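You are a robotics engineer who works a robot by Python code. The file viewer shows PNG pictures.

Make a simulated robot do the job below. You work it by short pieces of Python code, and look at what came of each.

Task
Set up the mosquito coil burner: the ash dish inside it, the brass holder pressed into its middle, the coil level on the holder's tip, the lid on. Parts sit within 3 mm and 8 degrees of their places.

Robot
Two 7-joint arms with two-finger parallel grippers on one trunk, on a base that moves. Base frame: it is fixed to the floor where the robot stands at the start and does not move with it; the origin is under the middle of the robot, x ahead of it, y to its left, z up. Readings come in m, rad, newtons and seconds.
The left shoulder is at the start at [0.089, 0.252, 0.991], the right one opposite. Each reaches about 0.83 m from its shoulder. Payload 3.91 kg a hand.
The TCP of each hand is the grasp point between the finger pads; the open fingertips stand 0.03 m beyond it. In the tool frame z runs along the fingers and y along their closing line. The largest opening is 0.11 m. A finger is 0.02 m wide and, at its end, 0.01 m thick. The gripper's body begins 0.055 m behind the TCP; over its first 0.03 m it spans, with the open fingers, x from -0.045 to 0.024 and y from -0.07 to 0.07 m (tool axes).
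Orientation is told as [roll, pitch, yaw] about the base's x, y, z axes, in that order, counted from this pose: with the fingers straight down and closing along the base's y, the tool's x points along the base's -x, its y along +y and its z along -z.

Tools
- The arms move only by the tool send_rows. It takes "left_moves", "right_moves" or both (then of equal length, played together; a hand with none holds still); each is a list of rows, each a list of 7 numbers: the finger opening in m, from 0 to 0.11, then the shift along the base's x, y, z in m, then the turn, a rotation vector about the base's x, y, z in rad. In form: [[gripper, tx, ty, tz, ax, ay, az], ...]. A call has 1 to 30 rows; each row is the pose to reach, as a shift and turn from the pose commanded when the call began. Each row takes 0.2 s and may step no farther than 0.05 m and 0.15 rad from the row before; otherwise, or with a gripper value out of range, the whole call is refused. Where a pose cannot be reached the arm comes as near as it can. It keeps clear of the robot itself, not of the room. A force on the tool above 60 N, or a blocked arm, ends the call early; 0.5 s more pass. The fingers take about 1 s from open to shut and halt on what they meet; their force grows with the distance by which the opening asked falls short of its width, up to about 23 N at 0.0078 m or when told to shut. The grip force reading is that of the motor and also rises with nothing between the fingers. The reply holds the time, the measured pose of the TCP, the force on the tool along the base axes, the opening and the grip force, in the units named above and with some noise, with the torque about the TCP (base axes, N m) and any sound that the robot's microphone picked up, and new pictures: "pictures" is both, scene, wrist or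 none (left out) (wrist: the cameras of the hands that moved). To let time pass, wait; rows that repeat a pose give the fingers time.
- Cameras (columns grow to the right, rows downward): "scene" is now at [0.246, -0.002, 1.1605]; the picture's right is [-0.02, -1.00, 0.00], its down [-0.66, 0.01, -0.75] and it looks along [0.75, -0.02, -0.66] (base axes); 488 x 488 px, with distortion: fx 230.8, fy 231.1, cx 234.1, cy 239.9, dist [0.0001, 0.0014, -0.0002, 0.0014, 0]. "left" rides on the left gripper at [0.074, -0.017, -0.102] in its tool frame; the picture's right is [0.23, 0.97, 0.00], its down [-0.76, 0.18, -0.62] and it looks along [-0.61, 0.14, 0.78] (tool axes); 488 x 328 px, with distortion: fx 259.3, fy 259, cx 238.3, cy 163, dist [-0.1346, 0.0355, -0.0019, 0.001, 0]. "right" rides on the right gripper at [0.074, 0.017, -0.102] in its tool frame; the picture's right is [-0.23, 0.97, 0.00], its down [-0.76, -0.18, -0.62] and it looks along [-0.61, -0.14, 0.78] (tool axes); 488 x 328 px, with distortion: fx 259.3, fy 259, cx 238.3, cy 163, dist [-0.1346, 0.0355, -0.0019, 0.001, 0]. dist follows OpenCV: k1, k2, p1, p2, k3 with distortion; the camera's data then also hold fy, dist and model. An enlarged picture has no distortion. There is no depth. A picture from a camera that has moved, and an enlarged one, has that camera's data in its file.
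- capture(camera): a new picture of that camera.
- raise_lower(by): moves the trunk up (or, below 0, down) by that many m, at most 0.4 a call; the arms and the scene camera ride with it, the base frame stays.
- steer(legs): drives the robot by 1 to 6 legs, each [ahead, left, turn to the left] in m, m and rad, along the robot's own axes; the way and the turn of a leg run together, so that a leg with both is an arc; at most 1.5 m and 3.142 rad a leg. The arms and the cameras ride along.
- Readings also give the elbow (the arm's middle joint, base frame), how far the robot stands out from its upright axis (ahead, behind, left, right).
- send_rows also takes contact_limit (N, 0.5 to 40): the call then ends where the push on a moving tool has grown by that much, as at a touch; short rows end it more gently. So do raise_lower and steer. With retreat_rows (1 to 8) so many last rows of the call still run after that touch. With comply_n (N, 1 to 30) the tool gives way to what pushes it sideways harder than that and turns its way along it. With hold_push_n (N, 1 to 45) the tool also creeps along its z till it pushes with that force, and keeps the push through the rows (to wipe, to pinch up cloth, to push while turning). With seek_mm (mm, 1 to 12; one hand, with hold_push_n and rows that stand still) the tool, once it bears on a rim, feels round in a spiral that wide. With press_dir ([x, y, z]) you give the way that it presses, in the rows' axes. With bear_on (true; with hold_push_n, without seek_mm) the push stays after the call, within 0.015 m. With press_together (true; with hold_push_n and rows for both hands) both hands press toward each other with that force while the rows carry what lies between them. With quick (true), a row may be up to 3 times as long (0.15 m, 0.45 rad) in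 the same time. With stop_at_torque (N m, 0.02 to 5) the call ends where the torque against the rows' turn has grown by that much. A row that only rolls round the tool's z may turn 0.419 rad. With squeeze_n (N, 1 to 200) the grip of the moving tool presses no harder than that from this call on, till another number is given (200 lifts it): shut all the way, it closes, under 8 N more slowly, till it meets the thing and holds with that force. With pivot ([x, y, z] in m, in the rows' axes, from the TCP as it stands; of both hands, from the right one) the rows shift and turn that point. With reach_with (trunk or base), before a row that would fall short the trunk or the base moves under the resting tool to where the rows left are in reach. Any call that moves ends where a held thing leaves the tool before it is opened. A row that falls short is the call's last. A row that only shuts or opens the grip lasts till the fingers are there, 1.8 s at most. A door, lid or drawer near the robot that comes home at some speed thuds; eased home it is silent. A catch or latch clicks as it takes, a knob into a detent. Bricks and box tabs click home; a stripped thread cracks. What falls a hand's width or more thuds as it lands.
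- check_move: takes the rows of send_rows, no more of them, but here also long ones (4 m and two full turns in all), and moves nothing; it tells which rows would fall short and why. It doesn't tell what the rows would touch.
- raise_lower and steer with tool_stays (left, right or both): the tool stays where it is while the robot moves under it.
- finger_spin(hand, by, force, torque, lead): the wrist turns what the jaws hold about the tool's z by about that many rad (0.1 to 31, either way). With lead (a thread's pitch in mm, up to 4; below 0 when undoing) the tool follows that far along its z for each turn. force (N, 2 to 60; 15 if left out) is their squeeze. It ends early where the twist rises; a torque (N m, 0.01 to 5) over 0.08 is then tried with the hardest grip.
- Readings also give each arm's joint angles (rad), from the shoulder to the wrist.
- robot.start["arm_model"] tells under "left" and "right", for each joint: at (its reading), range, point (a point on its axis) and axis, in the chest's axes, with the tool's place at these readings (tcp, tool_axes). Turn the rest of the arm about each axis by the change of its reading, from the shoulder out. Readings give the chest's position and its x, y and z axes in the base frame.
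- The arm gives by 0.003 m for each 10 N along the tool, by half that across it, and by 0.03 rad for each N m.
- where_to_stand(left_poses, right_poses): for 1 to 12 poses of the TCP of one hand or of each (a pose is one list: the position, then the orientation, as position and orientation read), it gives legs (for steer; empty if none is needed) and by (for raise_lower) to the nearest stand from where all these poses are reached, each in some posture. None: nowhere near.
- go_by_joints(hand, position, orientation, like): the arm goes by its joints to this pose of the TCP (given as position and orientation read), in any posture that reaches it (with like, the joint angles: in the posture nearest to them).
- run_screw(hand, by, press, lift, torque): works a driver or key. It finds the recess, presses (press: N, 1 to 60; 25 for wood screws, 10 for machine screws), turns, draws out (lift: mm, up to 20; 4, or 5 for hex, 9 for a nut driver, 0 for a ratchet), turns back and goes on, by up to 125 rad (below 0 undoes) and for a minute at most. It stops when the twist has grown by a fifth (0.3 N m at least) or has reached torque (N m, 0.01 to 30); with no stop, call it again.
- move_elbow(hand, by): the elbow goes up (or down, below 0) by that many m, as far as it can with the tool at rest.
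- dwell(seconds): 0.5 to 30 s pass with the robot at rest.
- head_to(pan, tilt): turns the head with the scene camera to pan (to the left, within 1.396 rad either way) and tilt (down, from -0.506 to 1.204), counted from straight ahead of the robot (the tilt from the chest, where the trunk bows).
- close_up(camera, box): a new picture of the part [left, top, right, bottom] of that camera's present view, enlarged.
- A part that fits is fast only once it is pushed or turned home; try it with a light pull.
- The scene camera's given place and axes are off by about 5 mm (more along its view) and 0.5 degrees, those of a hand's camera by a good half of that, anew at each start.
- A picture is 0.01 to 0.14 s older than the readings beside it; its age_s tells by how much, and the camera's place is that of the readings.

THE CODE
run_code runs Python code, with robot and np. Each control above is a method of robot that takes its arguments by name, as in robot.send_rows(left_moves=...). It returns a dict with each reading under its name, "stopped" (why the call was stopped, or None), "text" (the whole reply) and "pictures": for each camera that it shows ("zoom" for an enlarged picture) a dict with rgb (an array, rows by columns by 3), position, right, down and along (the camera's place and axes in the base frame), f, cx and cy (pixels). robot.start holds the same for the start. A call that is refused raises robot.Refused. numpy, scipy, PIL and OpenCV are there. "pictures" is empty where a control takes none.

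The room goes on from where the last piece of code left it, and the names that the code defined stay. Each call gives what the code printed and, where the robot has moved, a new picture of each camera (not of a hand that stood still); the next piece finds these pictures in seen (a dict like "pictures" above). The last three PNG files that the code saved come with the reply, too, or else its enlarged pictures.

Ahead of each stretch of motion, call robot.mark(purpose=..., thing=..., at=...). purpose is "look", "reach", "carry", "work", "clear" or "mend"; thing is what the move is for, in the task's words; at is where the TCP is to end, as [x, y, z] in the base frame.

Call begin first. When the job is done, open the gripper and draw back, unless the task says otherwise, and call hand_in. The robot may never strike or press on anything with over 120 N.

Request:
begin()

```text
The code runs in /workdir/runs/start0.
time_s: 0.0
left_position: [0.4949, 0.216, 0.8735]
left_orientation: [0.0, 0.001, 0.0]
left_ft_force: [-0.4, -0.5, -0.9]
left_ft_torque: [0.01, -0.03, 0.01]
left_gripper_width: 0.11
left_grip_force: 0.0
left_joint angles: [1.927, 0.728, -0.988, 1.934, 1.508, -2.011, 1.133]
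left_elbow: [0.3497, 0.4563, 0.9348]
right_position: [0.4815, -0.1795, 0.8322]
right_orientation: [0.0, -0.001, 0.002]
right_ft_force: [0.0, -0.4, 0.0]
right_ft_torque: [0.02, 0.01, 0.02]
right_gripper_width: 0.1098
right_grip_force: 0.1
right_joint angles: [1.801, 0.642, -0.972, 1.99, 1.4, -2.011, 1.211]
right_elbow: [0.3579, -0.4296, 0.8981]
trunk travel left (down, up): [-0.25, 0.264]
robot x, y, heading: [0.0048, -0.0025, -0.001]
stands out: [0.544, 0.321, 0.532, 0.508]
chest position: [0.0746, 0.0004, 1.0034]
chest axes: [[0.8068, 0.0, -0.5908], [0.0, 1.0, 0.0], [0.5908, 0.0, 0.8068]]
head pan, tilt: [-0.023, 0.719]
at 0 s; pictures: scene, right, left
```

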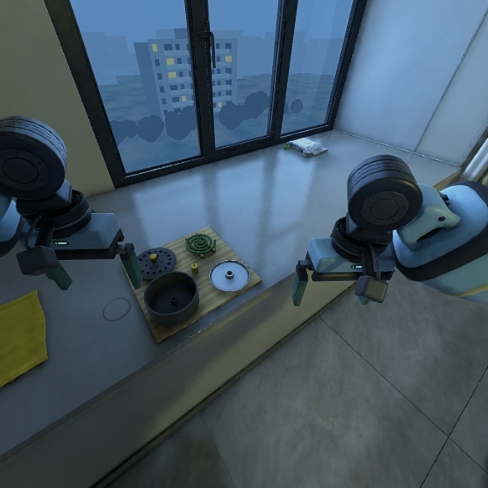

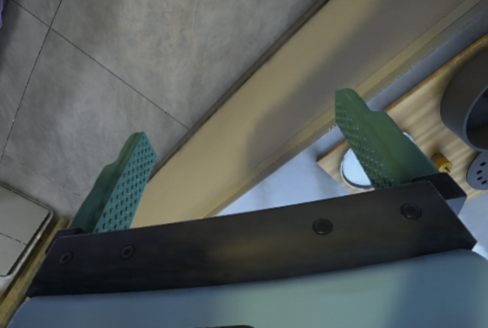

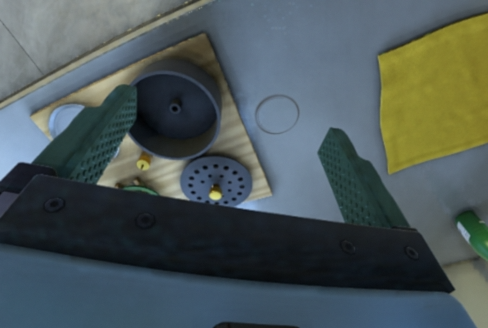

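```python
import cv2
from PIL import Image
print(robot.start.keys())
for k,v in robot.start['pictures'].items():
    print(k,{a:b for a,b in v.items() if a!='rgb'})
z1=robot.close_up(camera='scene',box=[115,205,275,365])
z2=robot.close_up(camera='left',box=[100,40,290,230])
print(z1['text'])
```

```text
dict_keys(['stopped', 'text', 'time_s', 'left_position', 'left_orientation', 'left_ft_force', 'left_ft_torque', 'left_gripper_width', 'left_grip_force', 'left_joint angles', 'left_elbow', 'right_position', 'right_orientation', 'right_ft_force', 'right_ft_torque', 'right_gripper_width', 'right_grip_force', 'right_joint angles', 'right_elbow', 'trunk travel left (down, up)', 'robot x, y, heading', 'stands out', 'chest position', 'chest axes', 'head pan, tilt', 'pictures', 'arm_model'])
scene {'position': array([ 0.246 , -0.002 ,  1.1605]), 'right': array([-0.0222, -0.9998,  0.    ]), 'down': array([-0.6588,  0.0146, -0.7521]), 'along': array([ 0.752 , -0.0167, -0.659 ]), 'f': 230.8, 'cx': 234.1, 'cy': 239.9, 'fy': 231.1, 'dist': array([ 0.0001,  0.0014, -0.0002,  0.0014,  0.    ]), 'model': 'radial', 'age_s': 0.09}
right {'position': array([ 0.4076, -0.1616,  0.9359]), 'right': array([ 0.2262,  0.974 , -0.0014]), 'down': array([ 0.7606, -0.1758,  0.6249]), 'along': array([ 0.6085, -0.1424, -0.7807]), 'f': 259.3, 'cx': 238.3, 'cy': 163.0, 'fy': 259.0, 'dist': array([-0.1346,  0.0355, -0.0019,  0.001 ,  0.    ]), 'model': 'radial', 'age_s': 0.08}
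left {'position': array([0.4208, 0.1969, 0.9756]), 'right': array([-2.272e-01,  9.738e-01,  4.000e-04]), 'down': array([0.7618, 0.1775, 0.6231]), 'along': array([ 0.6067,  0.1418, -0.7821]), 'f': 259.3, 'cx': 238.3, 'cy': 163.0, 'fy': 259.0, 'dist': array([-0.1346,  0.0355, -0.0019,  0.001 ,  0.    ]), 'model': 'radial', 'age_s': 0.075}
3.04 times; it has an f, cx and cy of its own
at 0 s; pictures: 002_zoom.png, 003_zoom.png
```

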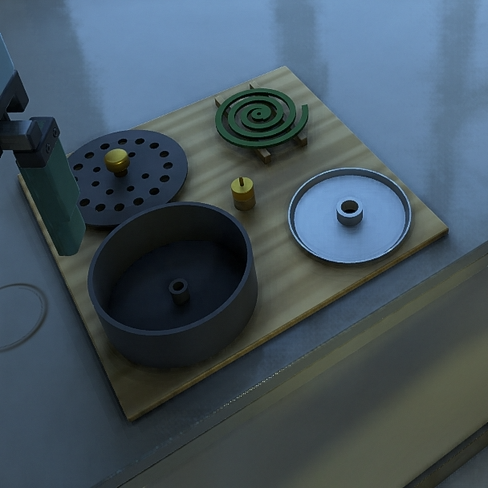

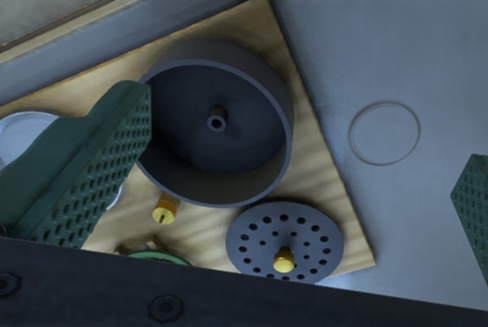

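```python
Z={}
def cu(name,cam,box,save=True):
    r=robot.close_up(camera=cam,box=box)
    p=r['pictures']['zoom']; Z[name]=p
    if save:
        Image.fromarray(p['rgb']).resize((p['rgb'].shape[1]*2,p['rgb'].shape[0]*2),Image.BICUBIC).save(name+'.png')
    return p
cu('s_coil','scene',[175,222,230,277])
cu('s_dish','scene',[195,245,260,310])
cu('s_pot','scene',[135,260,210,335])
print({a:b for a,b in Z['s_pot'].items() if a!='rgb'})
```

```text
{'position': array([ 0.246 , -0.002 ,  1.1605]), 'right': array([-0.0222, -0.9998,  0.    ]), 'down': array([-0.6588,  0.0146, -0.7521]), 'along': array([ 0.752 , -0.0167, -0.659 ]), 'f': 1497.5, 'cx': 644.3, 'cy': -129.8, 'age_s': 0.09}
at 0 s; pictures: s_coil.png, s_dish.png, s_pot.png
```

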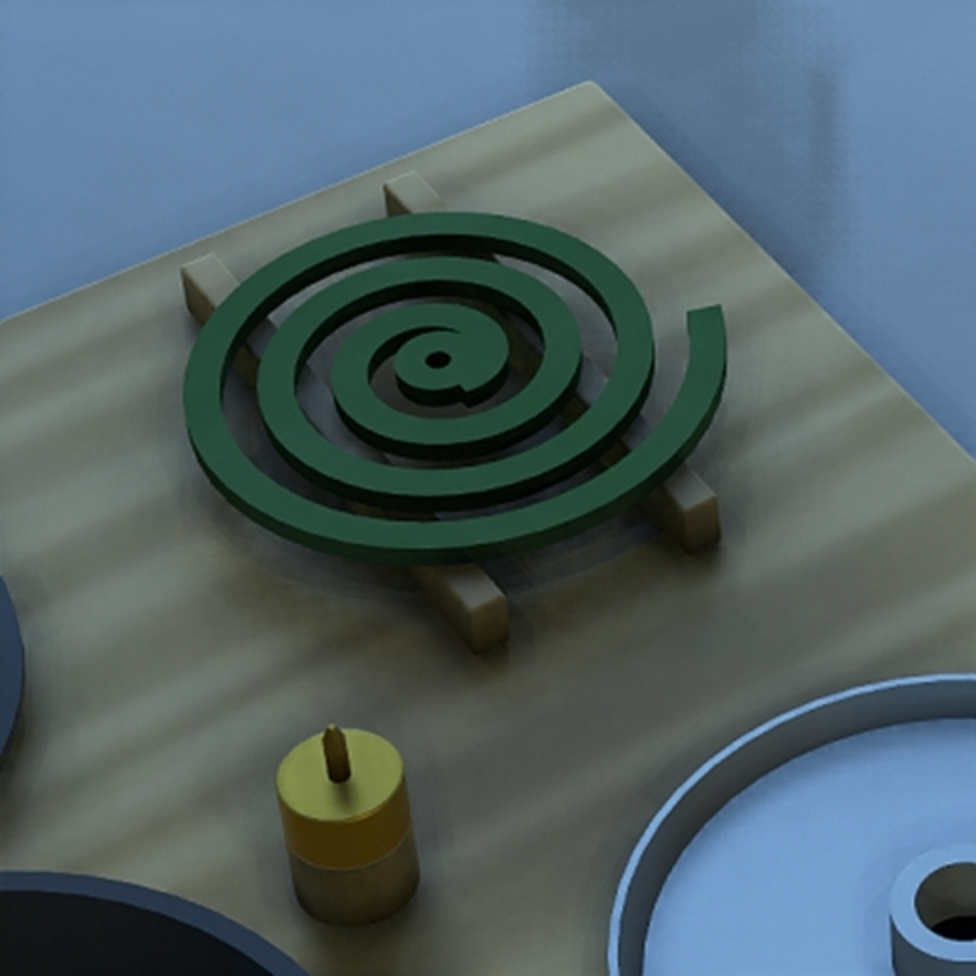

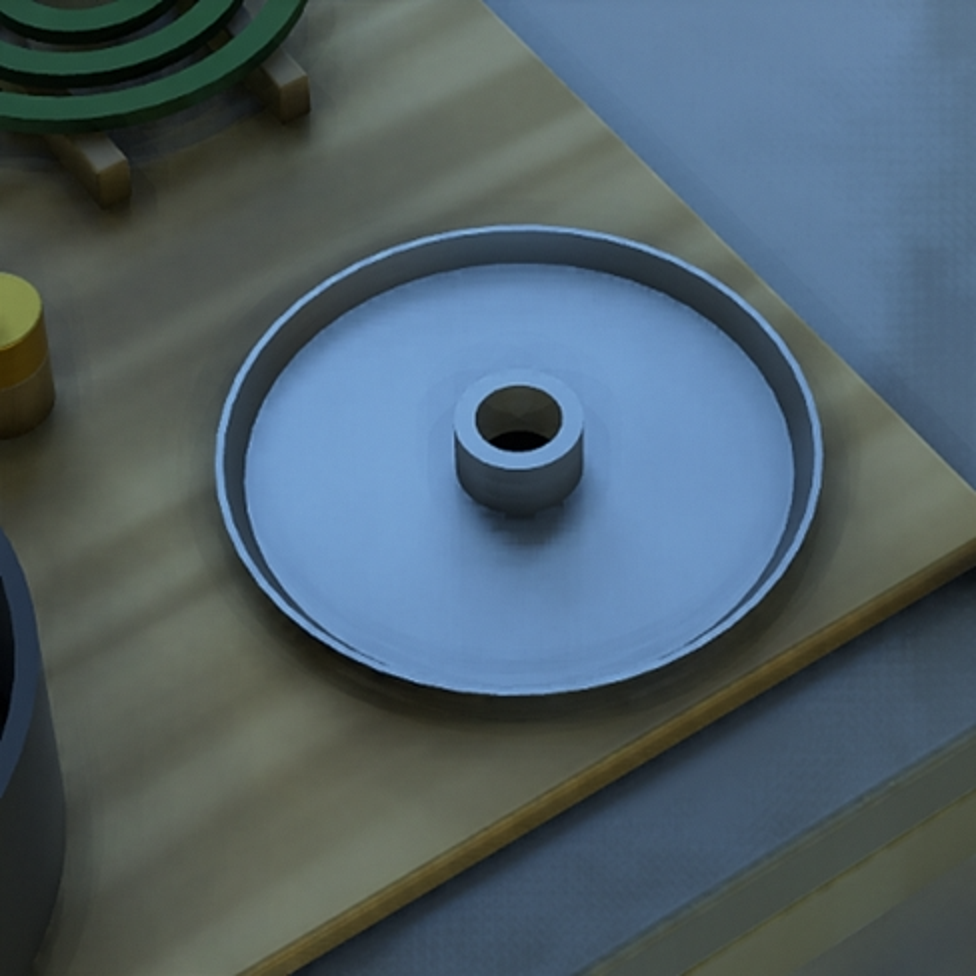

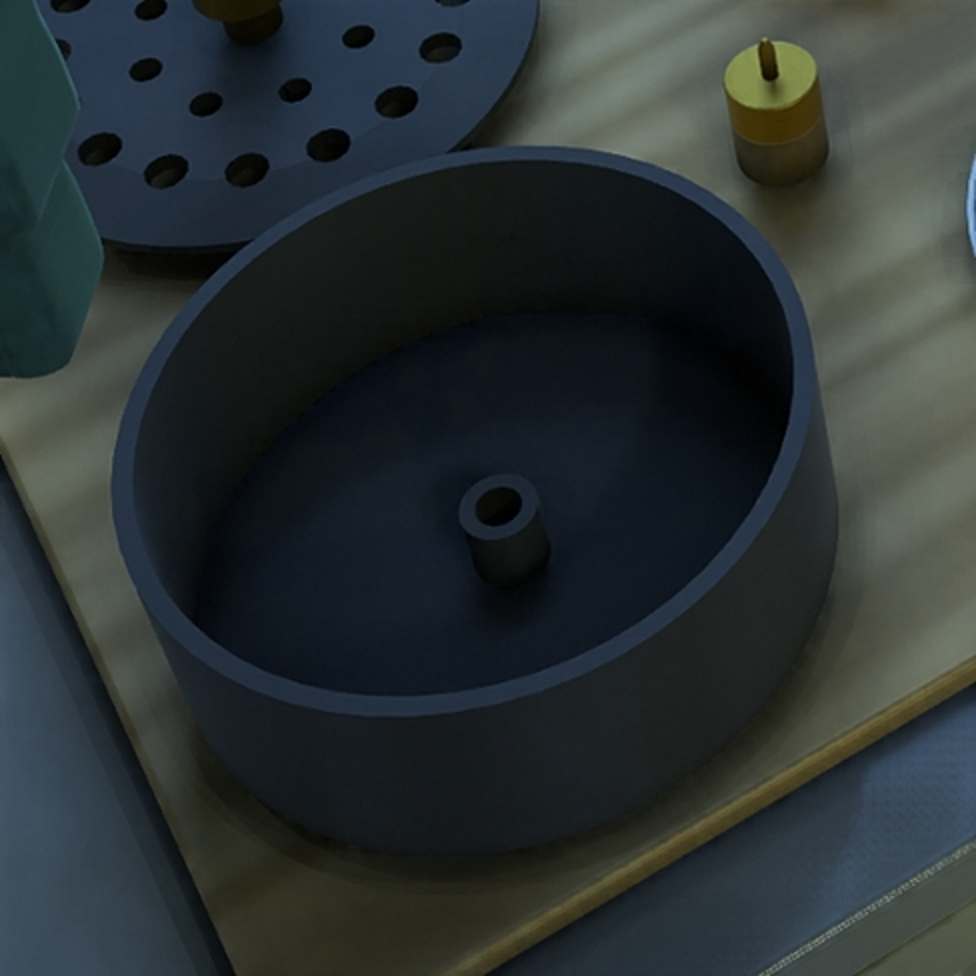

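```python
cu('s_lid','scene',[125,232,190,297])
cu('l_pot','left',[115,45,235,165])
cu('l_lid','left',[110,130,260,215])
cu('s_hold','scene',[178,252,212,286],save=False)
```

```text
at 0 s; pictures: s_lid.png, l_pot.png, l_lid.png
```

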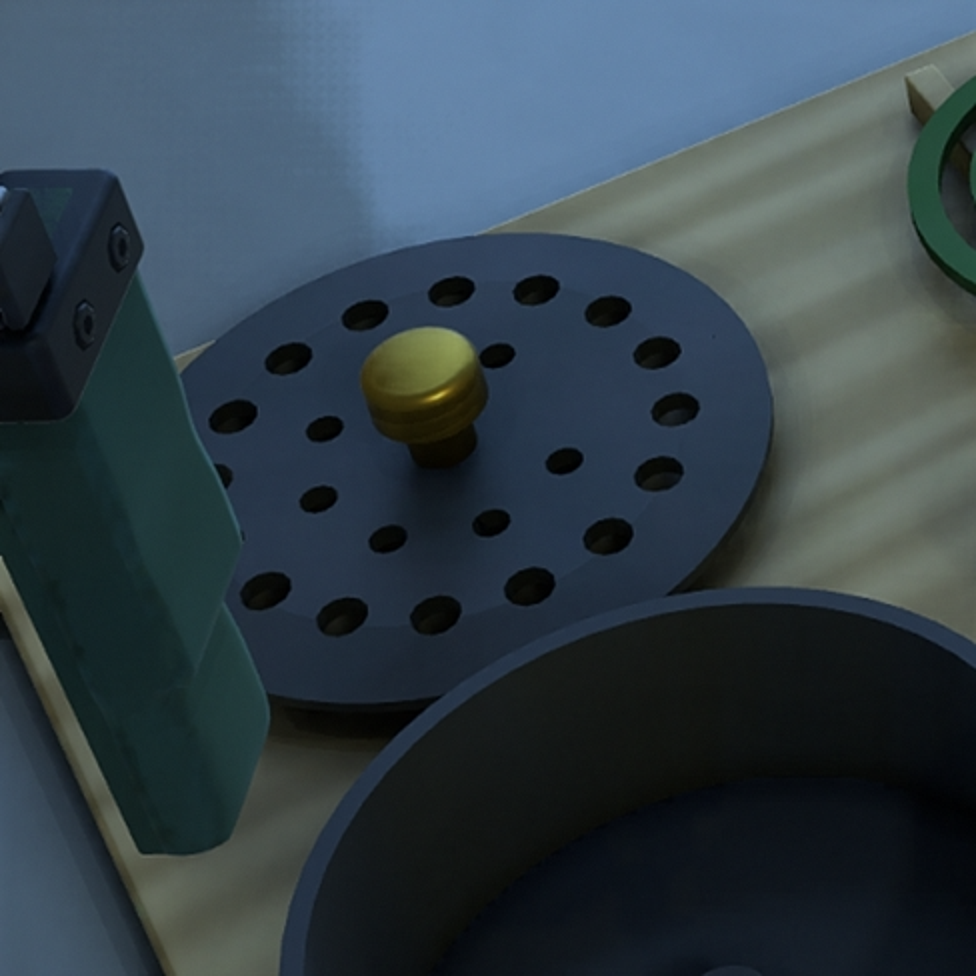

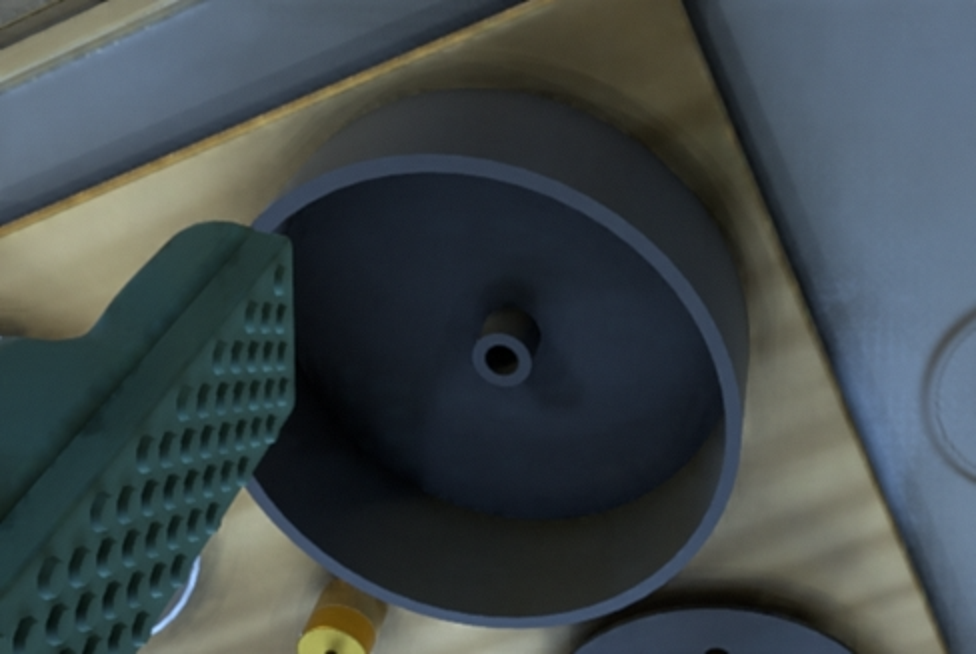

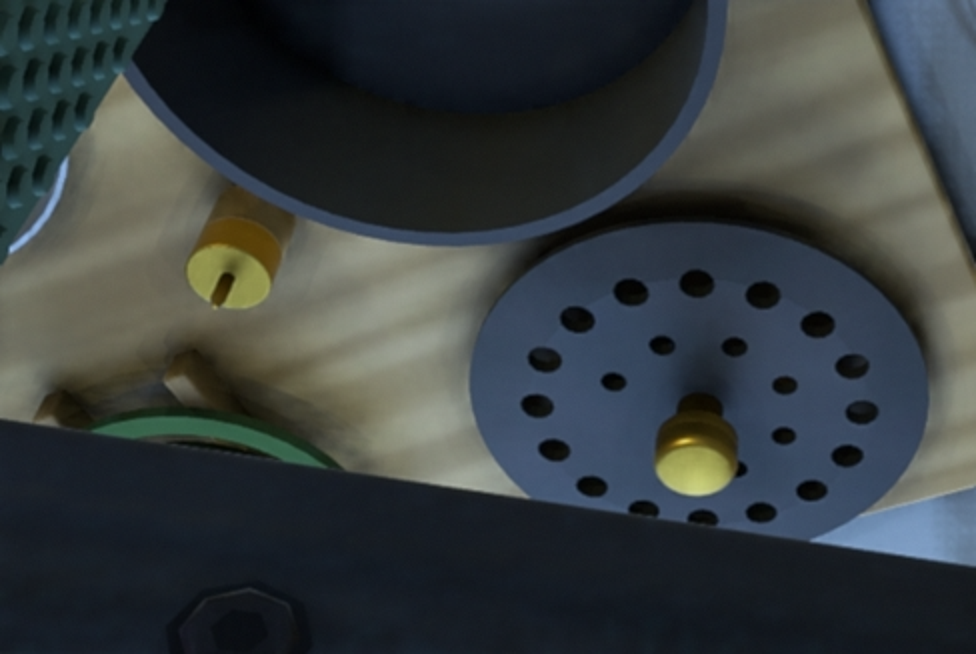

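```python
def ray(p,u,v,s=2):
    u=(u+0.5)/s-0.5; v=(v+0.5)/s-0.5
    if 'dist' in p:
        K=np.array([[p['f'],0,p['cx']],[0,p.get('fy',p['f']),p['cy']],[0,0,1]])
        x,y=cv2.undistortPoints(np.array([[[u,v]]],float),K,np.array(p['dist'],float))[0,0]
    else:
        x=(u-p['cx'])/p['f']; y=(v-p['cy'])/p['f']
    d=p['along']+x*p['right']+y*p['down']
    return np.array(p['position']),d/np.linalg.norm(d)
def tri(*rs):
    A=np.zeros((3,3));b=np.zeros(3)
    for o,d in rs:
        M=np.eye(3)-np.outer(d,d);A+=M;b+=M@o
    X=np.linalg.solve(A,b)
    return X,[round(float(np.linalg.norm(np.cross(X-o,d)))*1000,1) for o,d in rs]
def onz(r,z):
    o,d=r; return o+d*(z-o[2])/d[2]
def proj(p,X,s=2):
    X=np.atleast_2d(X)-p['position']
    x=X@p['right']/(X@p['along']); y=X@p['down']/(X@p['along'])
    if 'dist' in p:
        k1,k2,p1,p2,k3=p['dist']; r2=x*x+y*y; q=1+k1*r2+k2*r2*r2
        x,y=x*q+2*p1*x*y+p2*(r2+2*x*x), y*q+p1*(r2+2*y*y)+2*p2*x*y
    u=p['f']*x+p['cx']; v=p.get('fy',p['f'])*y+p['cy']
    return np.stack([(u+.5)*s-.5,(v+.5)*s-.5],1)
np.set_printoptions(precision=4,suppress=True)
print('socket',tri(ray(Z['s_pot'],499,506),ray(Z['l_pot'],501,359)))
print('holdertop',tri(ray(Z['s_coil'],340,776),ray(Z['l_lid'],229,276)))
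print('holdertip',tri(ray(Z['s_coil'],333,726),ray(Z['l_lid'],216,305)))
print('knob',tri(ray(Z['s_lid'],422,362),ray(Z['l_lid'],696,469)))
print('lid hole',tri(ray(Z['s_lid'],490,522),ray(Z['l_lid'],662,345)))
print('lid hole',tri(ray(Z['s_lid'],388,539),ray(Z['l_lid'],735,347)))
print('lid hole',tri(ray(Z['s_lid'],564,461),ray(Z['l_lid'],613,381)))
cu('r_all','right',[310,40,488,200])
cu('l_board','left',[20,20,290,215])
cu('s_board','scene',[115,205,275,365])
```

```text
socket (array([0.598 , 0.1478, 0.6521]), [0.1, 0.1])
holdertop (array([0.7083, 0.1053, 0.6559]), [0.7, 0.7])
holdertip (array([0.709 , 0.1053, 0.6669]), [0.9, 0.9])
knob (array([0.7414, 0.2316, 0.6648]), [1.0, 1.0])
lid hole (array([0.7156, 0.2164, 0.6458]), [0.7, 0.7])
lid hole (array([0.712 , 0.2358, 0.6455]), [0.6, 0.6])
lid hole (array([0.7326, 0.2054, 0.645 ]), [0.8, 0.8])
at 0 s; pictures: r_all.png, l_board.png, s_board.png
```

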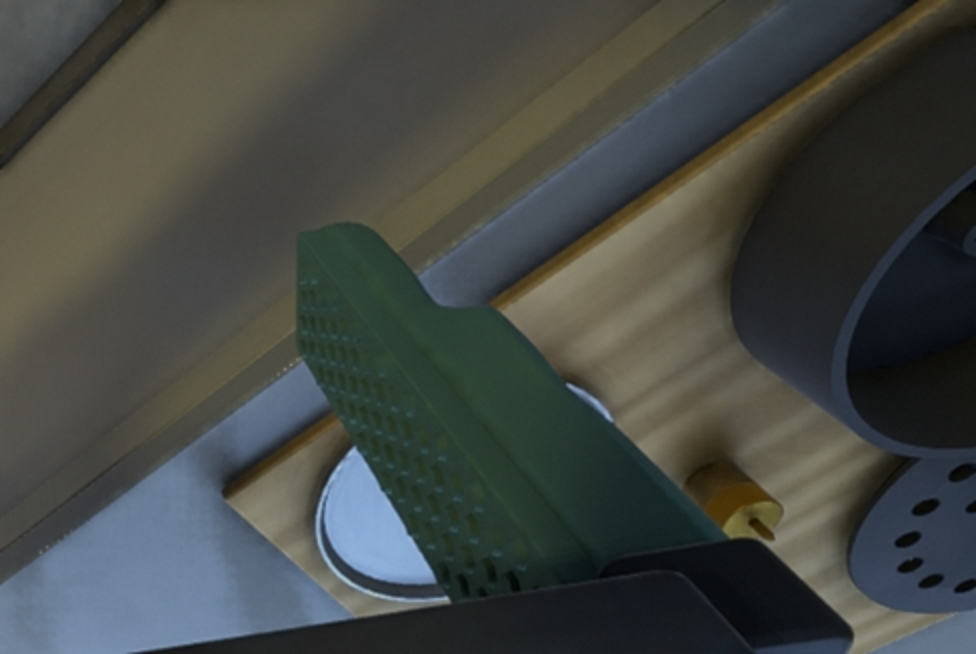

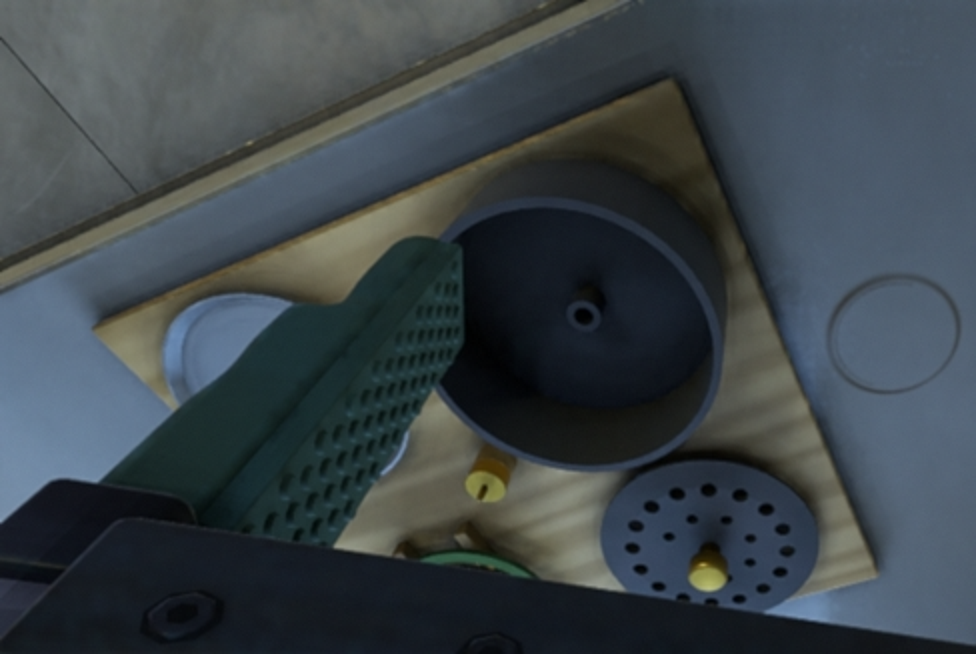

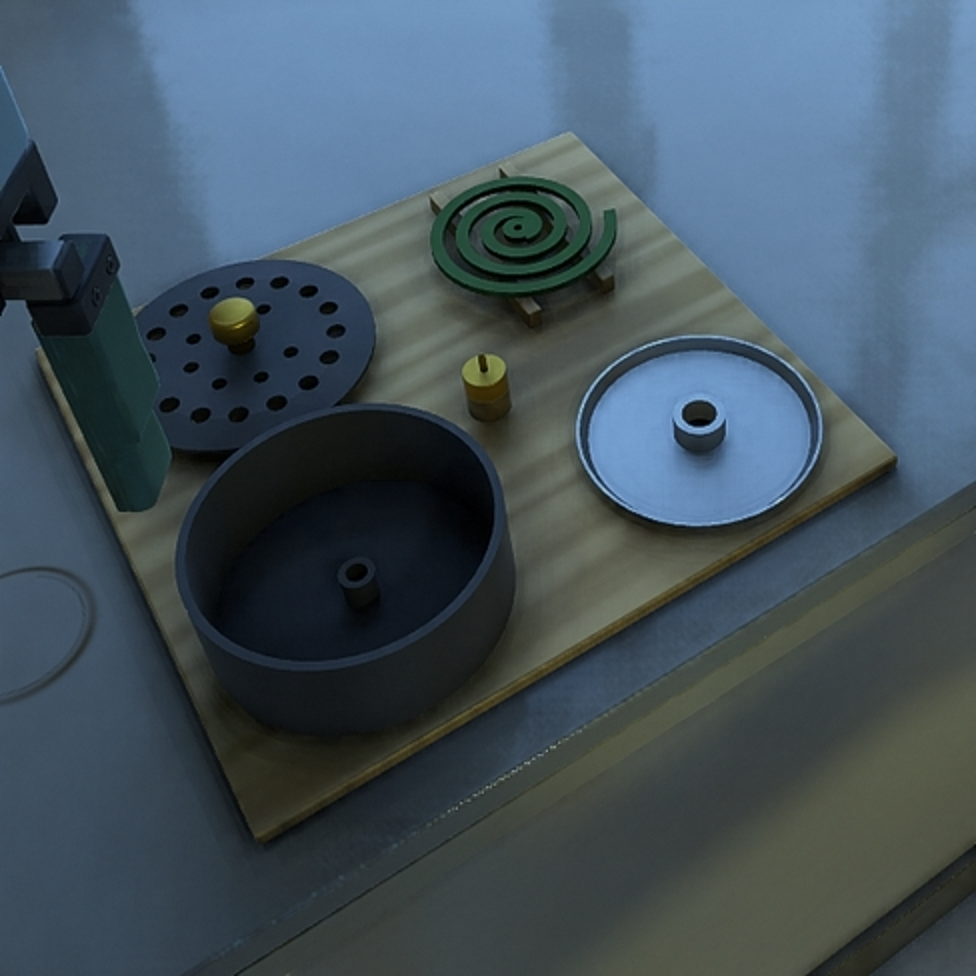

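```python
print('corner near',tri(ray(Z['s_board'],256,836),ray(Z['l_board'],674,80)))
print('corner right',tri(ray(Z['s_board'],896,457),ray(Z['l_board'],94,329),ray(Z['r_all'],224,496)))
print('corner right sl',tri(ray(Z['s_board'],896,457),ray(Z['l_board'],94,329)))
print('corner right lr',tri(ray(Z['r_all'],224,496),ray(Z['l_board'],94,329)))
print('corner left',tri(ray(Z['s_board'],35,351),ray(Z['l_board'],877,576)))
print('holdertip',tri(ray(Z['s_coil'],333,726),ray(Z['l_lid'],216,305),ray(Z['r_all'],773,538)))
print('holdertip lr',tri(ray(Z['l_lid'],216,305),ray(Z['r_all'],773,538)))
from scipy.optimize import least_squares
def circ_at(p,pts,z,s=2):
    P=np.array([onz(ray(p,u,v,s),z)[:2] for u,v in pts])
    A=np.c_[2*P,np.ones(len(P))]; c=np.linalg.lstsq(A,(P**2).sum(1),rcond=None)[0]
    r=np.sqrt(c[2]+c[0]**2+c[1]**2)
    return c[:2],r,np.linalg.norm(P-c[:2],axis=1)-r
rim_s=[(112,490),(200,287),(350,184),(520,146),(700,185),(815,380),(760,545),(600,666),(390,715),(200,660)]
rim_l=[(430,154),(300,185),(600,202),(720,336),(742,430),(680,570),(530,628),(380,598),(260,506)]
for z in (0.675,0.68,0.685,0.69,0.695):
    print(z,circ_at(Z['s_pot'],rim_s,z)[:2],circ_at(Z['l_pot'],rim_l,z)[:2])
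```

```text
corner near (array([0.4966, 0.1722, 0.6291]), [0.2, 0.2])
corner right (array([ 0.6798, -0.097 ,  0.6194]), [3.6, 1.4, 2.4])
corner right sl (array([ 0.6744, -0.0924,  0.6272]), [0.6, 0.6])
corner right lr (array([ 0.6797, -0.0991,  0.6184]), [0.3, 0.3])
corner left (array([0.7324, 0.3311, 0.6488]), [1.1, 1.1])
holdertip (array([0.7176, 0.1043, 0.657 ]), [3.3, 1.8, 1.8])
holdertip lr (array([0.717 , 0.1025, 0.6564]), [0.4, 0.4])
0.675 (array([0.6055, 0.1507]), np.float64(0.06750403945826644)) (array([0.6038, 0.1467]), np.float64(0.06699263386859447))
0.68 (array([0.6018, 0.1491]), np.float64(0.06680883822800533)) (array([0.6007, 0.1476]), np.float64(0.06587831860131733))
0.685 (array([0.5981, 0.1475]), np.float64(0.06611363699774532)) (array([0.5977, 0.1484]), np.float64(0.06476400333404268))
0.69 (array([0.5944, 0.1459]), np.float64(0.06541843576748536)) (array([0.5946, 0.1492]), np.float64(0.06364968806676838))
0.695 (array([0.5907, 0.1444]), np.float64(0.06472323453722453)) (array([0.5916, 0.1501]), np.float64(0.06253537279949294))
at 0 s; pictures: none, as the robot has not moved
```

```python
dish_rim=[(216,460),(300,298),(520,225),(740,298),(824,460),(740,620),(520,694),(300,620)]
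for z in (0.634,0.638,0.642): print('dish rim',z,circ_at(Z['s_dish'],dish_rim,z))
col=[(454,420),(519,369),(584,420),(519,470)]
for z in (0.64,0.645,0.65): print('collar',z,circ_at(Z['s_dish'],col,z)[:2],circ_at(Z['s_dish'],[(476,418),(519,385),(562,418),(519,452)],z)[:2])
print('socket',circ_at(Z['s_pot'],[(459,512),(503,473),(540,500),(496,540)],0.652)[:2],circ_at(Z['s_pot'],[(477,509),(501,487),(522,503),(497,526)],0.652)[:2])
print('holder',circ_at(Z['s_coil'],[(276,782),(345,729),(405,768),(336,822)],0.656)[:2])
for z in (0.64,0.645): 
    print('coil',[onz(ray(Z['s_coil'],*q),z) for q in [(438,359),(184,400),(440,212),(654,340),(726,340),(440,548)]])
for q in [(570,132),(35,351),(256,836),(896,457),(976,487),(200,965)]: print(onz(ray(Z['s_board'],*q),0.627))
poses=[[0.67,0.01,0.665,0,0,0],[0.598,0.148,0.665,0,0,0],[0.598,0.148,0.76,0,0,0],[0.708,0.105,0.675,0,0,0],[0.80,0.085,0.665,0,0,0],[0.80,0.085,0.76,0,0,0],[0.741,0.232,0.68,0,0,0]]
print(robot.where_to_stand(left_poses=poses)['text'])
p0=np.array(robot.start['left_position'])
print(robot.check_move(left_moves=[[0.05,*(np.array(q[:3])-p0),0,0,0] for q in poses])['text'])
print(robot.start['arm_model']['left'])
```

```text
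dish rim 0.634 (array([0.6919, 0.0015]), np.float64(0.05957295253203508), array([ 0.0001,  0.0004, -0.0001, -0.0005,  0.0002,  0.0003,  0.    ,
       -0.0005]))
dish rim 0.638 (array([0.6885, 0.0015]), np.float64(0.05912035650140813), array([ 0.0001,  0.0004, -0.0001, -0.0005,  0.0002,  0.0003,  0.    ,
       -0.0005]))
dish rim 0.642 (array([0.6851, 0.0014]), np.float64(0.05866776047077562), array([ 0.0001,  0.0004, -0.0001, -0.0005,  0.0002,  0.0003,  0.    ,
       -0.0005]))
collar 0.64 (array([0.6932, 0.0016]), np.float64(0.012828402064975762)) (array([0.6934, 0.0016]), np.float64(0.008501482891404599))
collar 0.645 (array([0.6889, 0.0016]), np.float64(0.012705170536987666)) (array([0.6891, 0.0016]), np.float64(0.008419816389110579))
collar 0.65 (array([0.6846, 0.0015]), np.float64(0.012581939008979828)) (array([0.6848, 0.0015]), np.float64(0.008338149886791907))
socket (array([0.5982, 0.1477]), np.float64(0.007911382691311208)) (array([0.5981, 0.1477]), np.float64(0.0045031788323482225))
holder (array([0.7094, 0.1053]), np.float64(0.010511243704859115))
coil [array([0.8308, 0.1017, 0.64  ]), array([0.8202, 0.1486, 0.64  ]), array([0.8748, 0.1052, 0.64  ]), array([0.8354, 0.0607, 0.64  ]), array([0.8351, 0.0469, 0.64  ]), array([0.7792, 0.0967, 0.64  ])]
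coil [array([0.8252, 0.1007, 0.645 ]), array([0.8147, 0.1471, 0.645 ]), array([0.8687, 0.1042, 0.645 ]), array([0.8297, 0.0601, 0.645 ]), array([0.8294, 0.0465, 0.645 ]), array([0.7741, 0.0957, 0.645 ])]
[0.9332 0.0801 0.627 ]
[0.7547 0.3458 0.627 ]
[0.4974 0.173  0.627 ]
[ 0.6753 -0.0925  0.627 ]
[ 0.6566 -0.1282  0.627 ]
[0.4511 0.1823 0.627 ]
legs: [[0.225, -0.075, 0.0]]
by: 0.0
left hand would fall short: row 4, 5, 6, 7 (row 4: the arm is stretched; short by 0.005 m and 0.0 rad; the last pose is in reach with the trunk moved by -0.05 m; with reach_with the robot looks for a place from which the rows are in reach)
{'at': [1.92632, 0.7285, -0.98838, 1.93452, 1.50866, -2.0101, 1.13185], 'range': [[-1.15192, 2.96706], [-0.40143, 2.56563], [-2.56563, 2.56563], [0.03491, 2.51327], [-2.86234, 2.86234], [-2.00713, 2.00713], [-3.00197, 3.00197]], 'point': [[0.02, 0.182, 0.0], [0.02, 0.252, 0.0], [0.0898, 0.3185, 0.0259], [0.2627, 0.4548, 0.1077], [0.2917, 0.3863, 0.1786], [0.304, 0.2152, 0.2978], [0.3365, 0.2152, 0.2534]], 'axis': [[0.0, -1.0, 0.0], [-0.348, 0.0, 0.9375], [-0.6996, -0.6657, -0.2597], [0.6339, -0.4105, -0.6555], [-0.0592, 0.8193, -0.5703], [-0.7303, -0.4251, -0.5348], [-0.5908, -0.0001, 0.8068]], 'slides': [False, False, False, False, False, False, False], 'tcp': [0.4163, 0.2152, 0.1445], 'tool_axes': [[-0.8068, -0.0001, -0.5908], [-0.0001, 1.0, 0.0], [0.5908, 0.0001, -0.8068]]}
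at 0 s; pictures: scene
```

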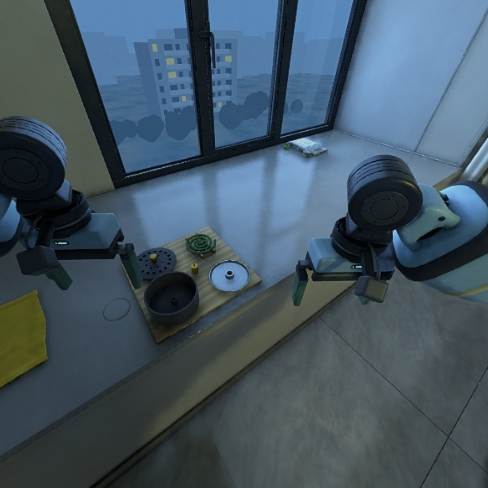

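```python
cu('s_low','scene',[60,250,360,488])
S0=robot.start['pictures']['scene']
for q in ([0.825,0.10,0.665],[0.825,0.10,0.74],[0.741,0.232,0.68],[0.69,0,0.665]):
    print(q,robot.check_move(left_moves=[[0.05,*(np.array(q)-p0),0,0,0]])['text'])
pr=np.array(robot.start['right_position'])
print(robot.check_move(right_moves=[[0.05,*(np.array([0.825,0.10,0.665])-pr),0,0,0]])['text'])
print(robot.where_to_stand(left_poses=[[0.825,0.10,0.665,0,0,0]])['text'])
print(robot.where_to_stand(left_poses=[[0.825,0.10,0.665,0,0,0.6],[0.825,0.10,0.74,0,0,0.6],[0.598,0.148,0.68,0,0,0.6]])['text'])
```

```text
[0.825, 0.1, 0.665] left hand would fall short: row 1 (row 1: the arm is stretched; short by 0.133 m and 0.0 rad; no clear posture reaches the last pose from here; it does with the base 0.2 m ahead and 0.0 to the left; with reach_with the robot looks for a place from which the rows are in reach)
[0.825, 0.1, 0.74] left hand would fall short: row 1 (row 1: the arm is stretched; short by 0.118 m and 0.0 rad; no clear posture reaches the last pose from here; it does with the base 0.2 m ahead and 0.0 to the left; with reach_with the robot looks for a place from which the rows are in reach)
[0.741, 0.232, 0.68] left hand would fall short: row 1 (row 1: the arm is stretched; short by 0.024 m and 0.0 rad; the last pose is in reach with the trunk moved by -0.05 m; with reach_with the robot looks for a place from which the rows are in reach)
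[0.69, 0, 0.665] left hand would fall short: row 1 (row 1: the arm is stretched; short by 0.027 m and 0.0 rad; the last pose is in reach with the trunk moved by -0.1 m; with reach_with the robot looks for a place from which the rows are in reach)
right hand would fall short: row 1 (row 1: the arm is stretched; short by 0.198 m and 0.0 rad; no clear posture reaches the last pose from here; it does with the base 0.141 m ahead and 0.141 to the left and the trunk moved by -0.15; with reach_with the robot looks for a place from which the rows are in reach)
legs: [[0.225, 0.0, 0.0]]
by: -0.1
legs: [[0.225, 0.0, 0.0]]
by: -0.1
at 0 s; pictures: scene, s_low.png
```

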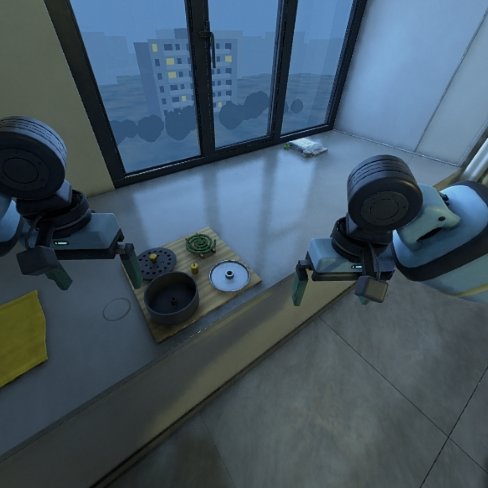

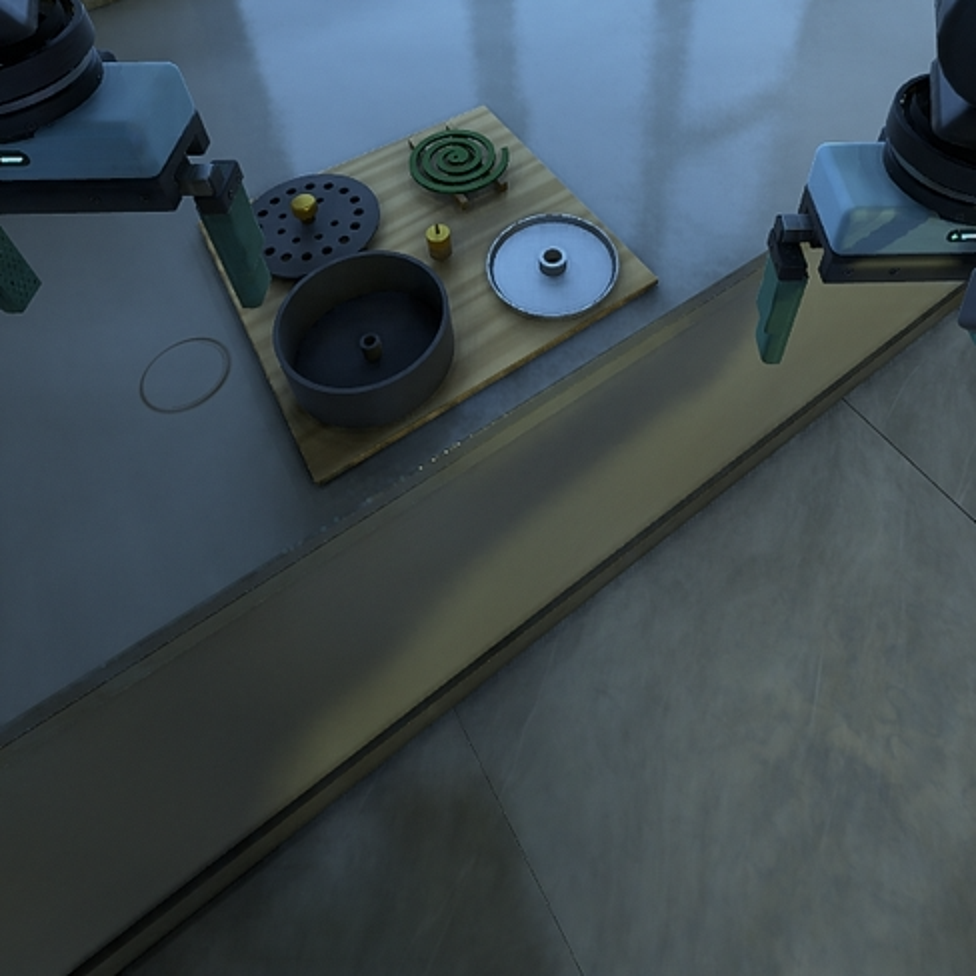

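```python
fl=[onz(ray(Z['s_low'],*q),0) for q in [(125,972),(455,708),(845,398),(970,300)]]
print(np.array(fl))
d=fl[-1]-fl[0]; d/=np.linalg.norm(d); n=np.array([-d[1],d[0],0]); print(n,np.degrees(np.arctan2(n[1],n[0])),[f@n for f in fl])
ed=[onz(ray(Z['s_low'],*q),0.62) for q in [(0,745),(300,556),(510,420),(760,260)]]
print([f@n for f in ed])
for nm,q in dict(pot=(0.598,0.148),dish=(0.687,0.0015),hold=(0.709,0.105),coil=(0.825,0.1),lid=(0.741,0.232)).items():
    print(nm,np.array(q)@n[:2],np.array(q)@np.array([-n[1],n[0]]))
print(robot.start['text'])
print([a for a in dir(robot) if not a.startswith('_')])
```

```text
[[ 0.2796  0.4591  0.    ]
 [ 0.4983  0.1357  0.    ]
 [ 0.9178 -0.489   0.    ]
 [ 1.1172 -0.7894  0.    ]]
[0.8304 0.5571 0.    ] 33.855152073570096 [np.float64(0.488001205533328), np.float64(0.48943544512392), np.float64(0.4897366025180128), np.float64(0.4880012055333281)]
[np.float64(0.471288902448566), np.float64(0.47112004391628937), np.float64(0.47357304142584583), np.float64(0.475987522999763)]
pot 0.5790583613972526 -0.21023656698093424
dish 0.5713538327303939 -0.3814787645784352
hold 0.6472830604686403 -0.3077834297527251
coil 0.7408296220925559 -0.3765587218883674
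lid 0.7446085126310003 -0.22014350528109983
time_s: 0.0
left_position: [0.4949, 0.216, 0.8735]
left_orientation: [0.0, 0.001, 0.0]
left_ft_force: [-0.4, -0.5, -0.9]
left_ft_torque: [0.01, -0.03, 0.01]
left_gripper_width: 0.11
left_grip_force: 0.0
left_joint angles: [1.927, 0.728, -0.988, 1.934, 1.508, -2.011, 1.133]
left_elbow: [0.3497, 0.4563, 0.9348]
right_position: [0.4815, -0.1795, 0.8322]
right_orientation: [0.0, -0.001, 0.002]
right_ft_force: [0.0, -0.4, 0.0]
right_ft_torque: [0.02, 0.01, 0.02]
right_gripper_width: 0.1098
right_grip_force: 0.1
right_joint angles: [1.801, 0.642, -0.972, 1.99, 1.4, -2.011, 1.211]
right_elbow: [0.3579, -0.4296, 0.8981]
trunk travel left (down, up): [-0.25, 0.264]
robot x, y, heading: [0.0048, -0.0025, -0.001]
stands out: [0.544, 0.321, 0.532, 0.508]
chest position: [0.0746, 0.0004, 1.0034]
chest axes: [[0.8068, 0.0, -0.5908], [0.0, 1.0, 0.0], [0.5908, 0.0, 0.8068]]
head pan, tilt: [-0.023, 0.719]
['Refused', 'start']
at 0 s; pictures: none, as the robot has not moved
```

```python
TH=0.591
def ab2xy(a,b): return np.array([a*np.cos(TH)-b*np.sin(TH),a*np.sin(TH)+b*np.cos(TH)])
parts=dict(pot=(0.598,0.148),dish=(0.687,0.0015),hold=(0.709,0.105),coil=(0.825,0.1),lid=(0.741,0.232))
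def test(a,b,th,yawcoil=0):
    B=ab2xy(a,b); R=np.array([[np.cos(th),np.sin(th)],[-np.sin(th),np.cos(th)]])
    L={k:R@(np.array(v)-B)+np.array([0.0048,-0.0025]) for k,v in parts.items()}
    seq=[('dish',.74),('dish',.665),('dish',.75),('pot',.75),('pot',.67),('pot',.74),('hold',.74),('hold',.675),('hold',.75),('pot',.75),('pot',.68),('pot',.75),('coil',.75),('coil',.665),('coil',.75),('pot',.75),('pot',.69),('pot',.76),('lid',.76),('lid',.68),('lid',.76),('pot',.76)]
    rows=[[0.05,*(np.r_[L[k],z]-p0),0,0,yawcoil if k=='coil' else 0] for k,z in seq]
    print((a,b,th),B,robot.check_move(left_moves=rows)['text'])
test(0.11,-0.42,TH); test(0.10,-0.40,TH); test(0.10,-0.36,TH); test(0.08,-0.34,0.45)
```

```text
(0.11, -0.42, 0.591) [ 0.3254 -0.2875] every row is in reach
(0.1, -0.4, 0.591) [ 0.3059 -0.2764] every row is in reach
(0.1, -0.36, 0.591) [ 0.2836 -0.2432] every row is in reach
(0.08, -0.34, 0.45) [ 0.2559 -0.2378] every row is in reach
at 0 s; pictures: scene
```

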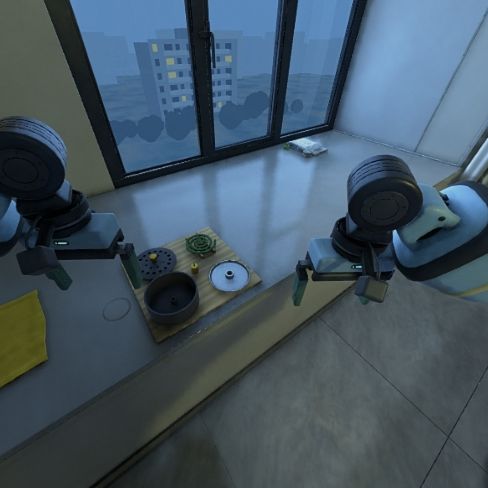

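```python
B=ab2xy(0.10,-0.41)-np.array([0.0048,-0.0025]); th=TH+0.001
V=np.array([[np.sin(th),-(1-np.cos(th))],[1-np.cos(th),np.sin(th)]])/th
leg=np.linalg.solve(V,B); print(leg)
hp=ab2xy(0.59,-0.19)
robot.mark(purpose='reach',thing='ash dish',at=[hp[0],hp[1],0.8735])
r=robot.steer(legs=[[float(leg[0]),float(leg[1]),th]])
print(r['text']); last=r
```

```text
[ 0.2141 -0.3647]
time_s: 5.8
left_position: [0.5219, 0.1973, 0.8728]
left_orientation: [-0.001, 0.0, 0.168]
left_ft_force: [0.0, 0.9, 0.5]
left_ft_torque: [-0.02, 0.01, 0.05]
left_gripper_width: 0.11
left_grip_force: 0.1
left_joint angles: [1.927, 0.728, -0.988, 1.934, 1.508, -2.011, 1.133]
left_elbow: [0.3388, 0.4106, 0.9334]
right_position: [0.575, -0.1942, 0.8316]
right_orientation: [0.0, 0.0, 0.167]
right_ft_force: [-0.6, 0.8, 0.3]
right_ft_torque: [-0.02, 0.02, 0.03]
right_gripper_width: 0.1098
right_grip_force: 0.0
right_joint angles: [1.801, 0.642, -0.972, 1.99, 1.4, -2.011, 1.211]
right_elbow: [0.4894, -0.4614, 0.898]
trunk travel left (down, up): [-0.25, 0.264]
robot x, y, heading: [0.0748, -0.096, 0.166]
stands out: [0.544, 0.321, 0.532, 0.508]
chest position: [0.1427, -0.0858, 1.0024]
chest axes: [[0.7954, 0.1351, -0.5908], [-0.1675, 0.9859, 0.0], [0.5824, 0.0989, 0.8068]]
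head pan, tilt: [-0.023, 0.719]
stops so far: 1
stopped in leg 1: the robot was blocked (the scanner: something stands in the base's way); the commanded pose is now the measured one
at 6 s; pictures: scene, right, left
```

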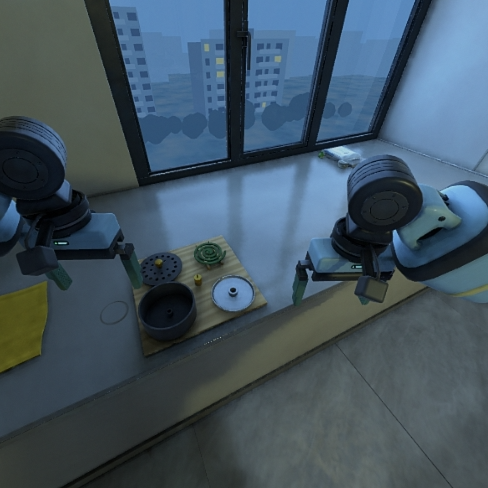

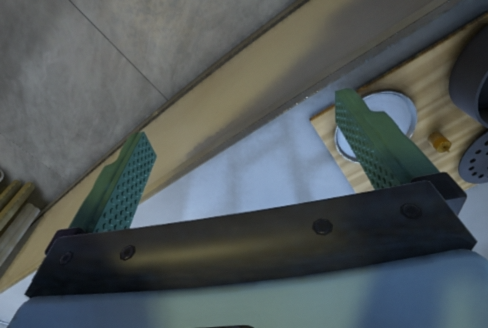

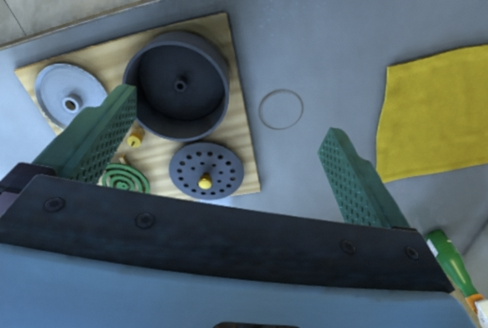

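```python
P1={k:v for k,v in seen.items()}
RD={}
def snap(name,cam,box,save=False):
    p=cu(name,cam,box,save); RD[name]=(cam,dict(last)); return p
for k in ['s_coil','s_dish','s_pot','s_lid','s_hold','s_board','s_low']: RD[k]=('scene',robot.start)
for k in ['l_pot','l_lid','l_board']: RD[k]=('left',robot.start)
RD['r_all']=('right',robot.start)
snap('l1_pot','left',[115,20,240,145]);snap('l1_dish','left',[10,45,130,145]);snap('l1_lid','left',[95,115,265,210])
snap('s1_pot','scene',[130,272,210,352]);snap('s1_dish','scene',[190,238,270,318]);snap('s1_lid','scene',[135,230,215,310])
robot.mark(purpose='look',thing='floor beside the base',at=list(last['left_position']))
r=robot.head_to(pan=-1.0,tilt=1.2); print(r['text']); last=r
cu('floor','scene',[0,0,488,488])
```

```text
time_s: 7.4
left_position: [0.5219, 0.1973, 0.8728]
left_orientation: [-0.001, 0.0, 0.168]
left_ft_force: [0.2, -0.2, 0.7]
left_ft_torque: [0.02, -0.01, 0.02]
left_gripper_width: 0.11
left_grip_force: 0.0
left_joint angles: [1.927, 0.728, -0.988, 1.934, 1.508, -2.011, 1.133]
left_elbow: [0.3388, 0.4106, 0.9334]
right_position: [0.575, -0.1942, 0.8316]
right_orientation: [0.0, 0.0, 0.167]
right_ft_force: [0.5, -0.7, -0.2]
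right_ft_torque: [-0.01, 0.0, -0.01]
right_gripper_width: 0.1098
right_grip_force: 0.0
right_joint angles: [1.801, 0.642, -0.972, 1.99, 1.4, -2.011, 1.211]
right_elbow: [0.4894, -0.4614, 0.898]
trunk travel left (down, up): [-0.25, 0.264]
robot x, y, heading: [0.0748, -0.096, 0.166]
stands out: [0.544, 0.321, 0.532, 0.508]
chest position: [0.1427, -0.0858, 1.0024]
chest axes: [[0.7954, 0.1351, -0.5908], [-0.1675, 0.9859, 0.0], [0.5824, 0.0989, 0.8068]]
head pan, tilt: [-1.0, 1.201]
stops so far: 1
at 7 s; pictures: scene, floor.png
```

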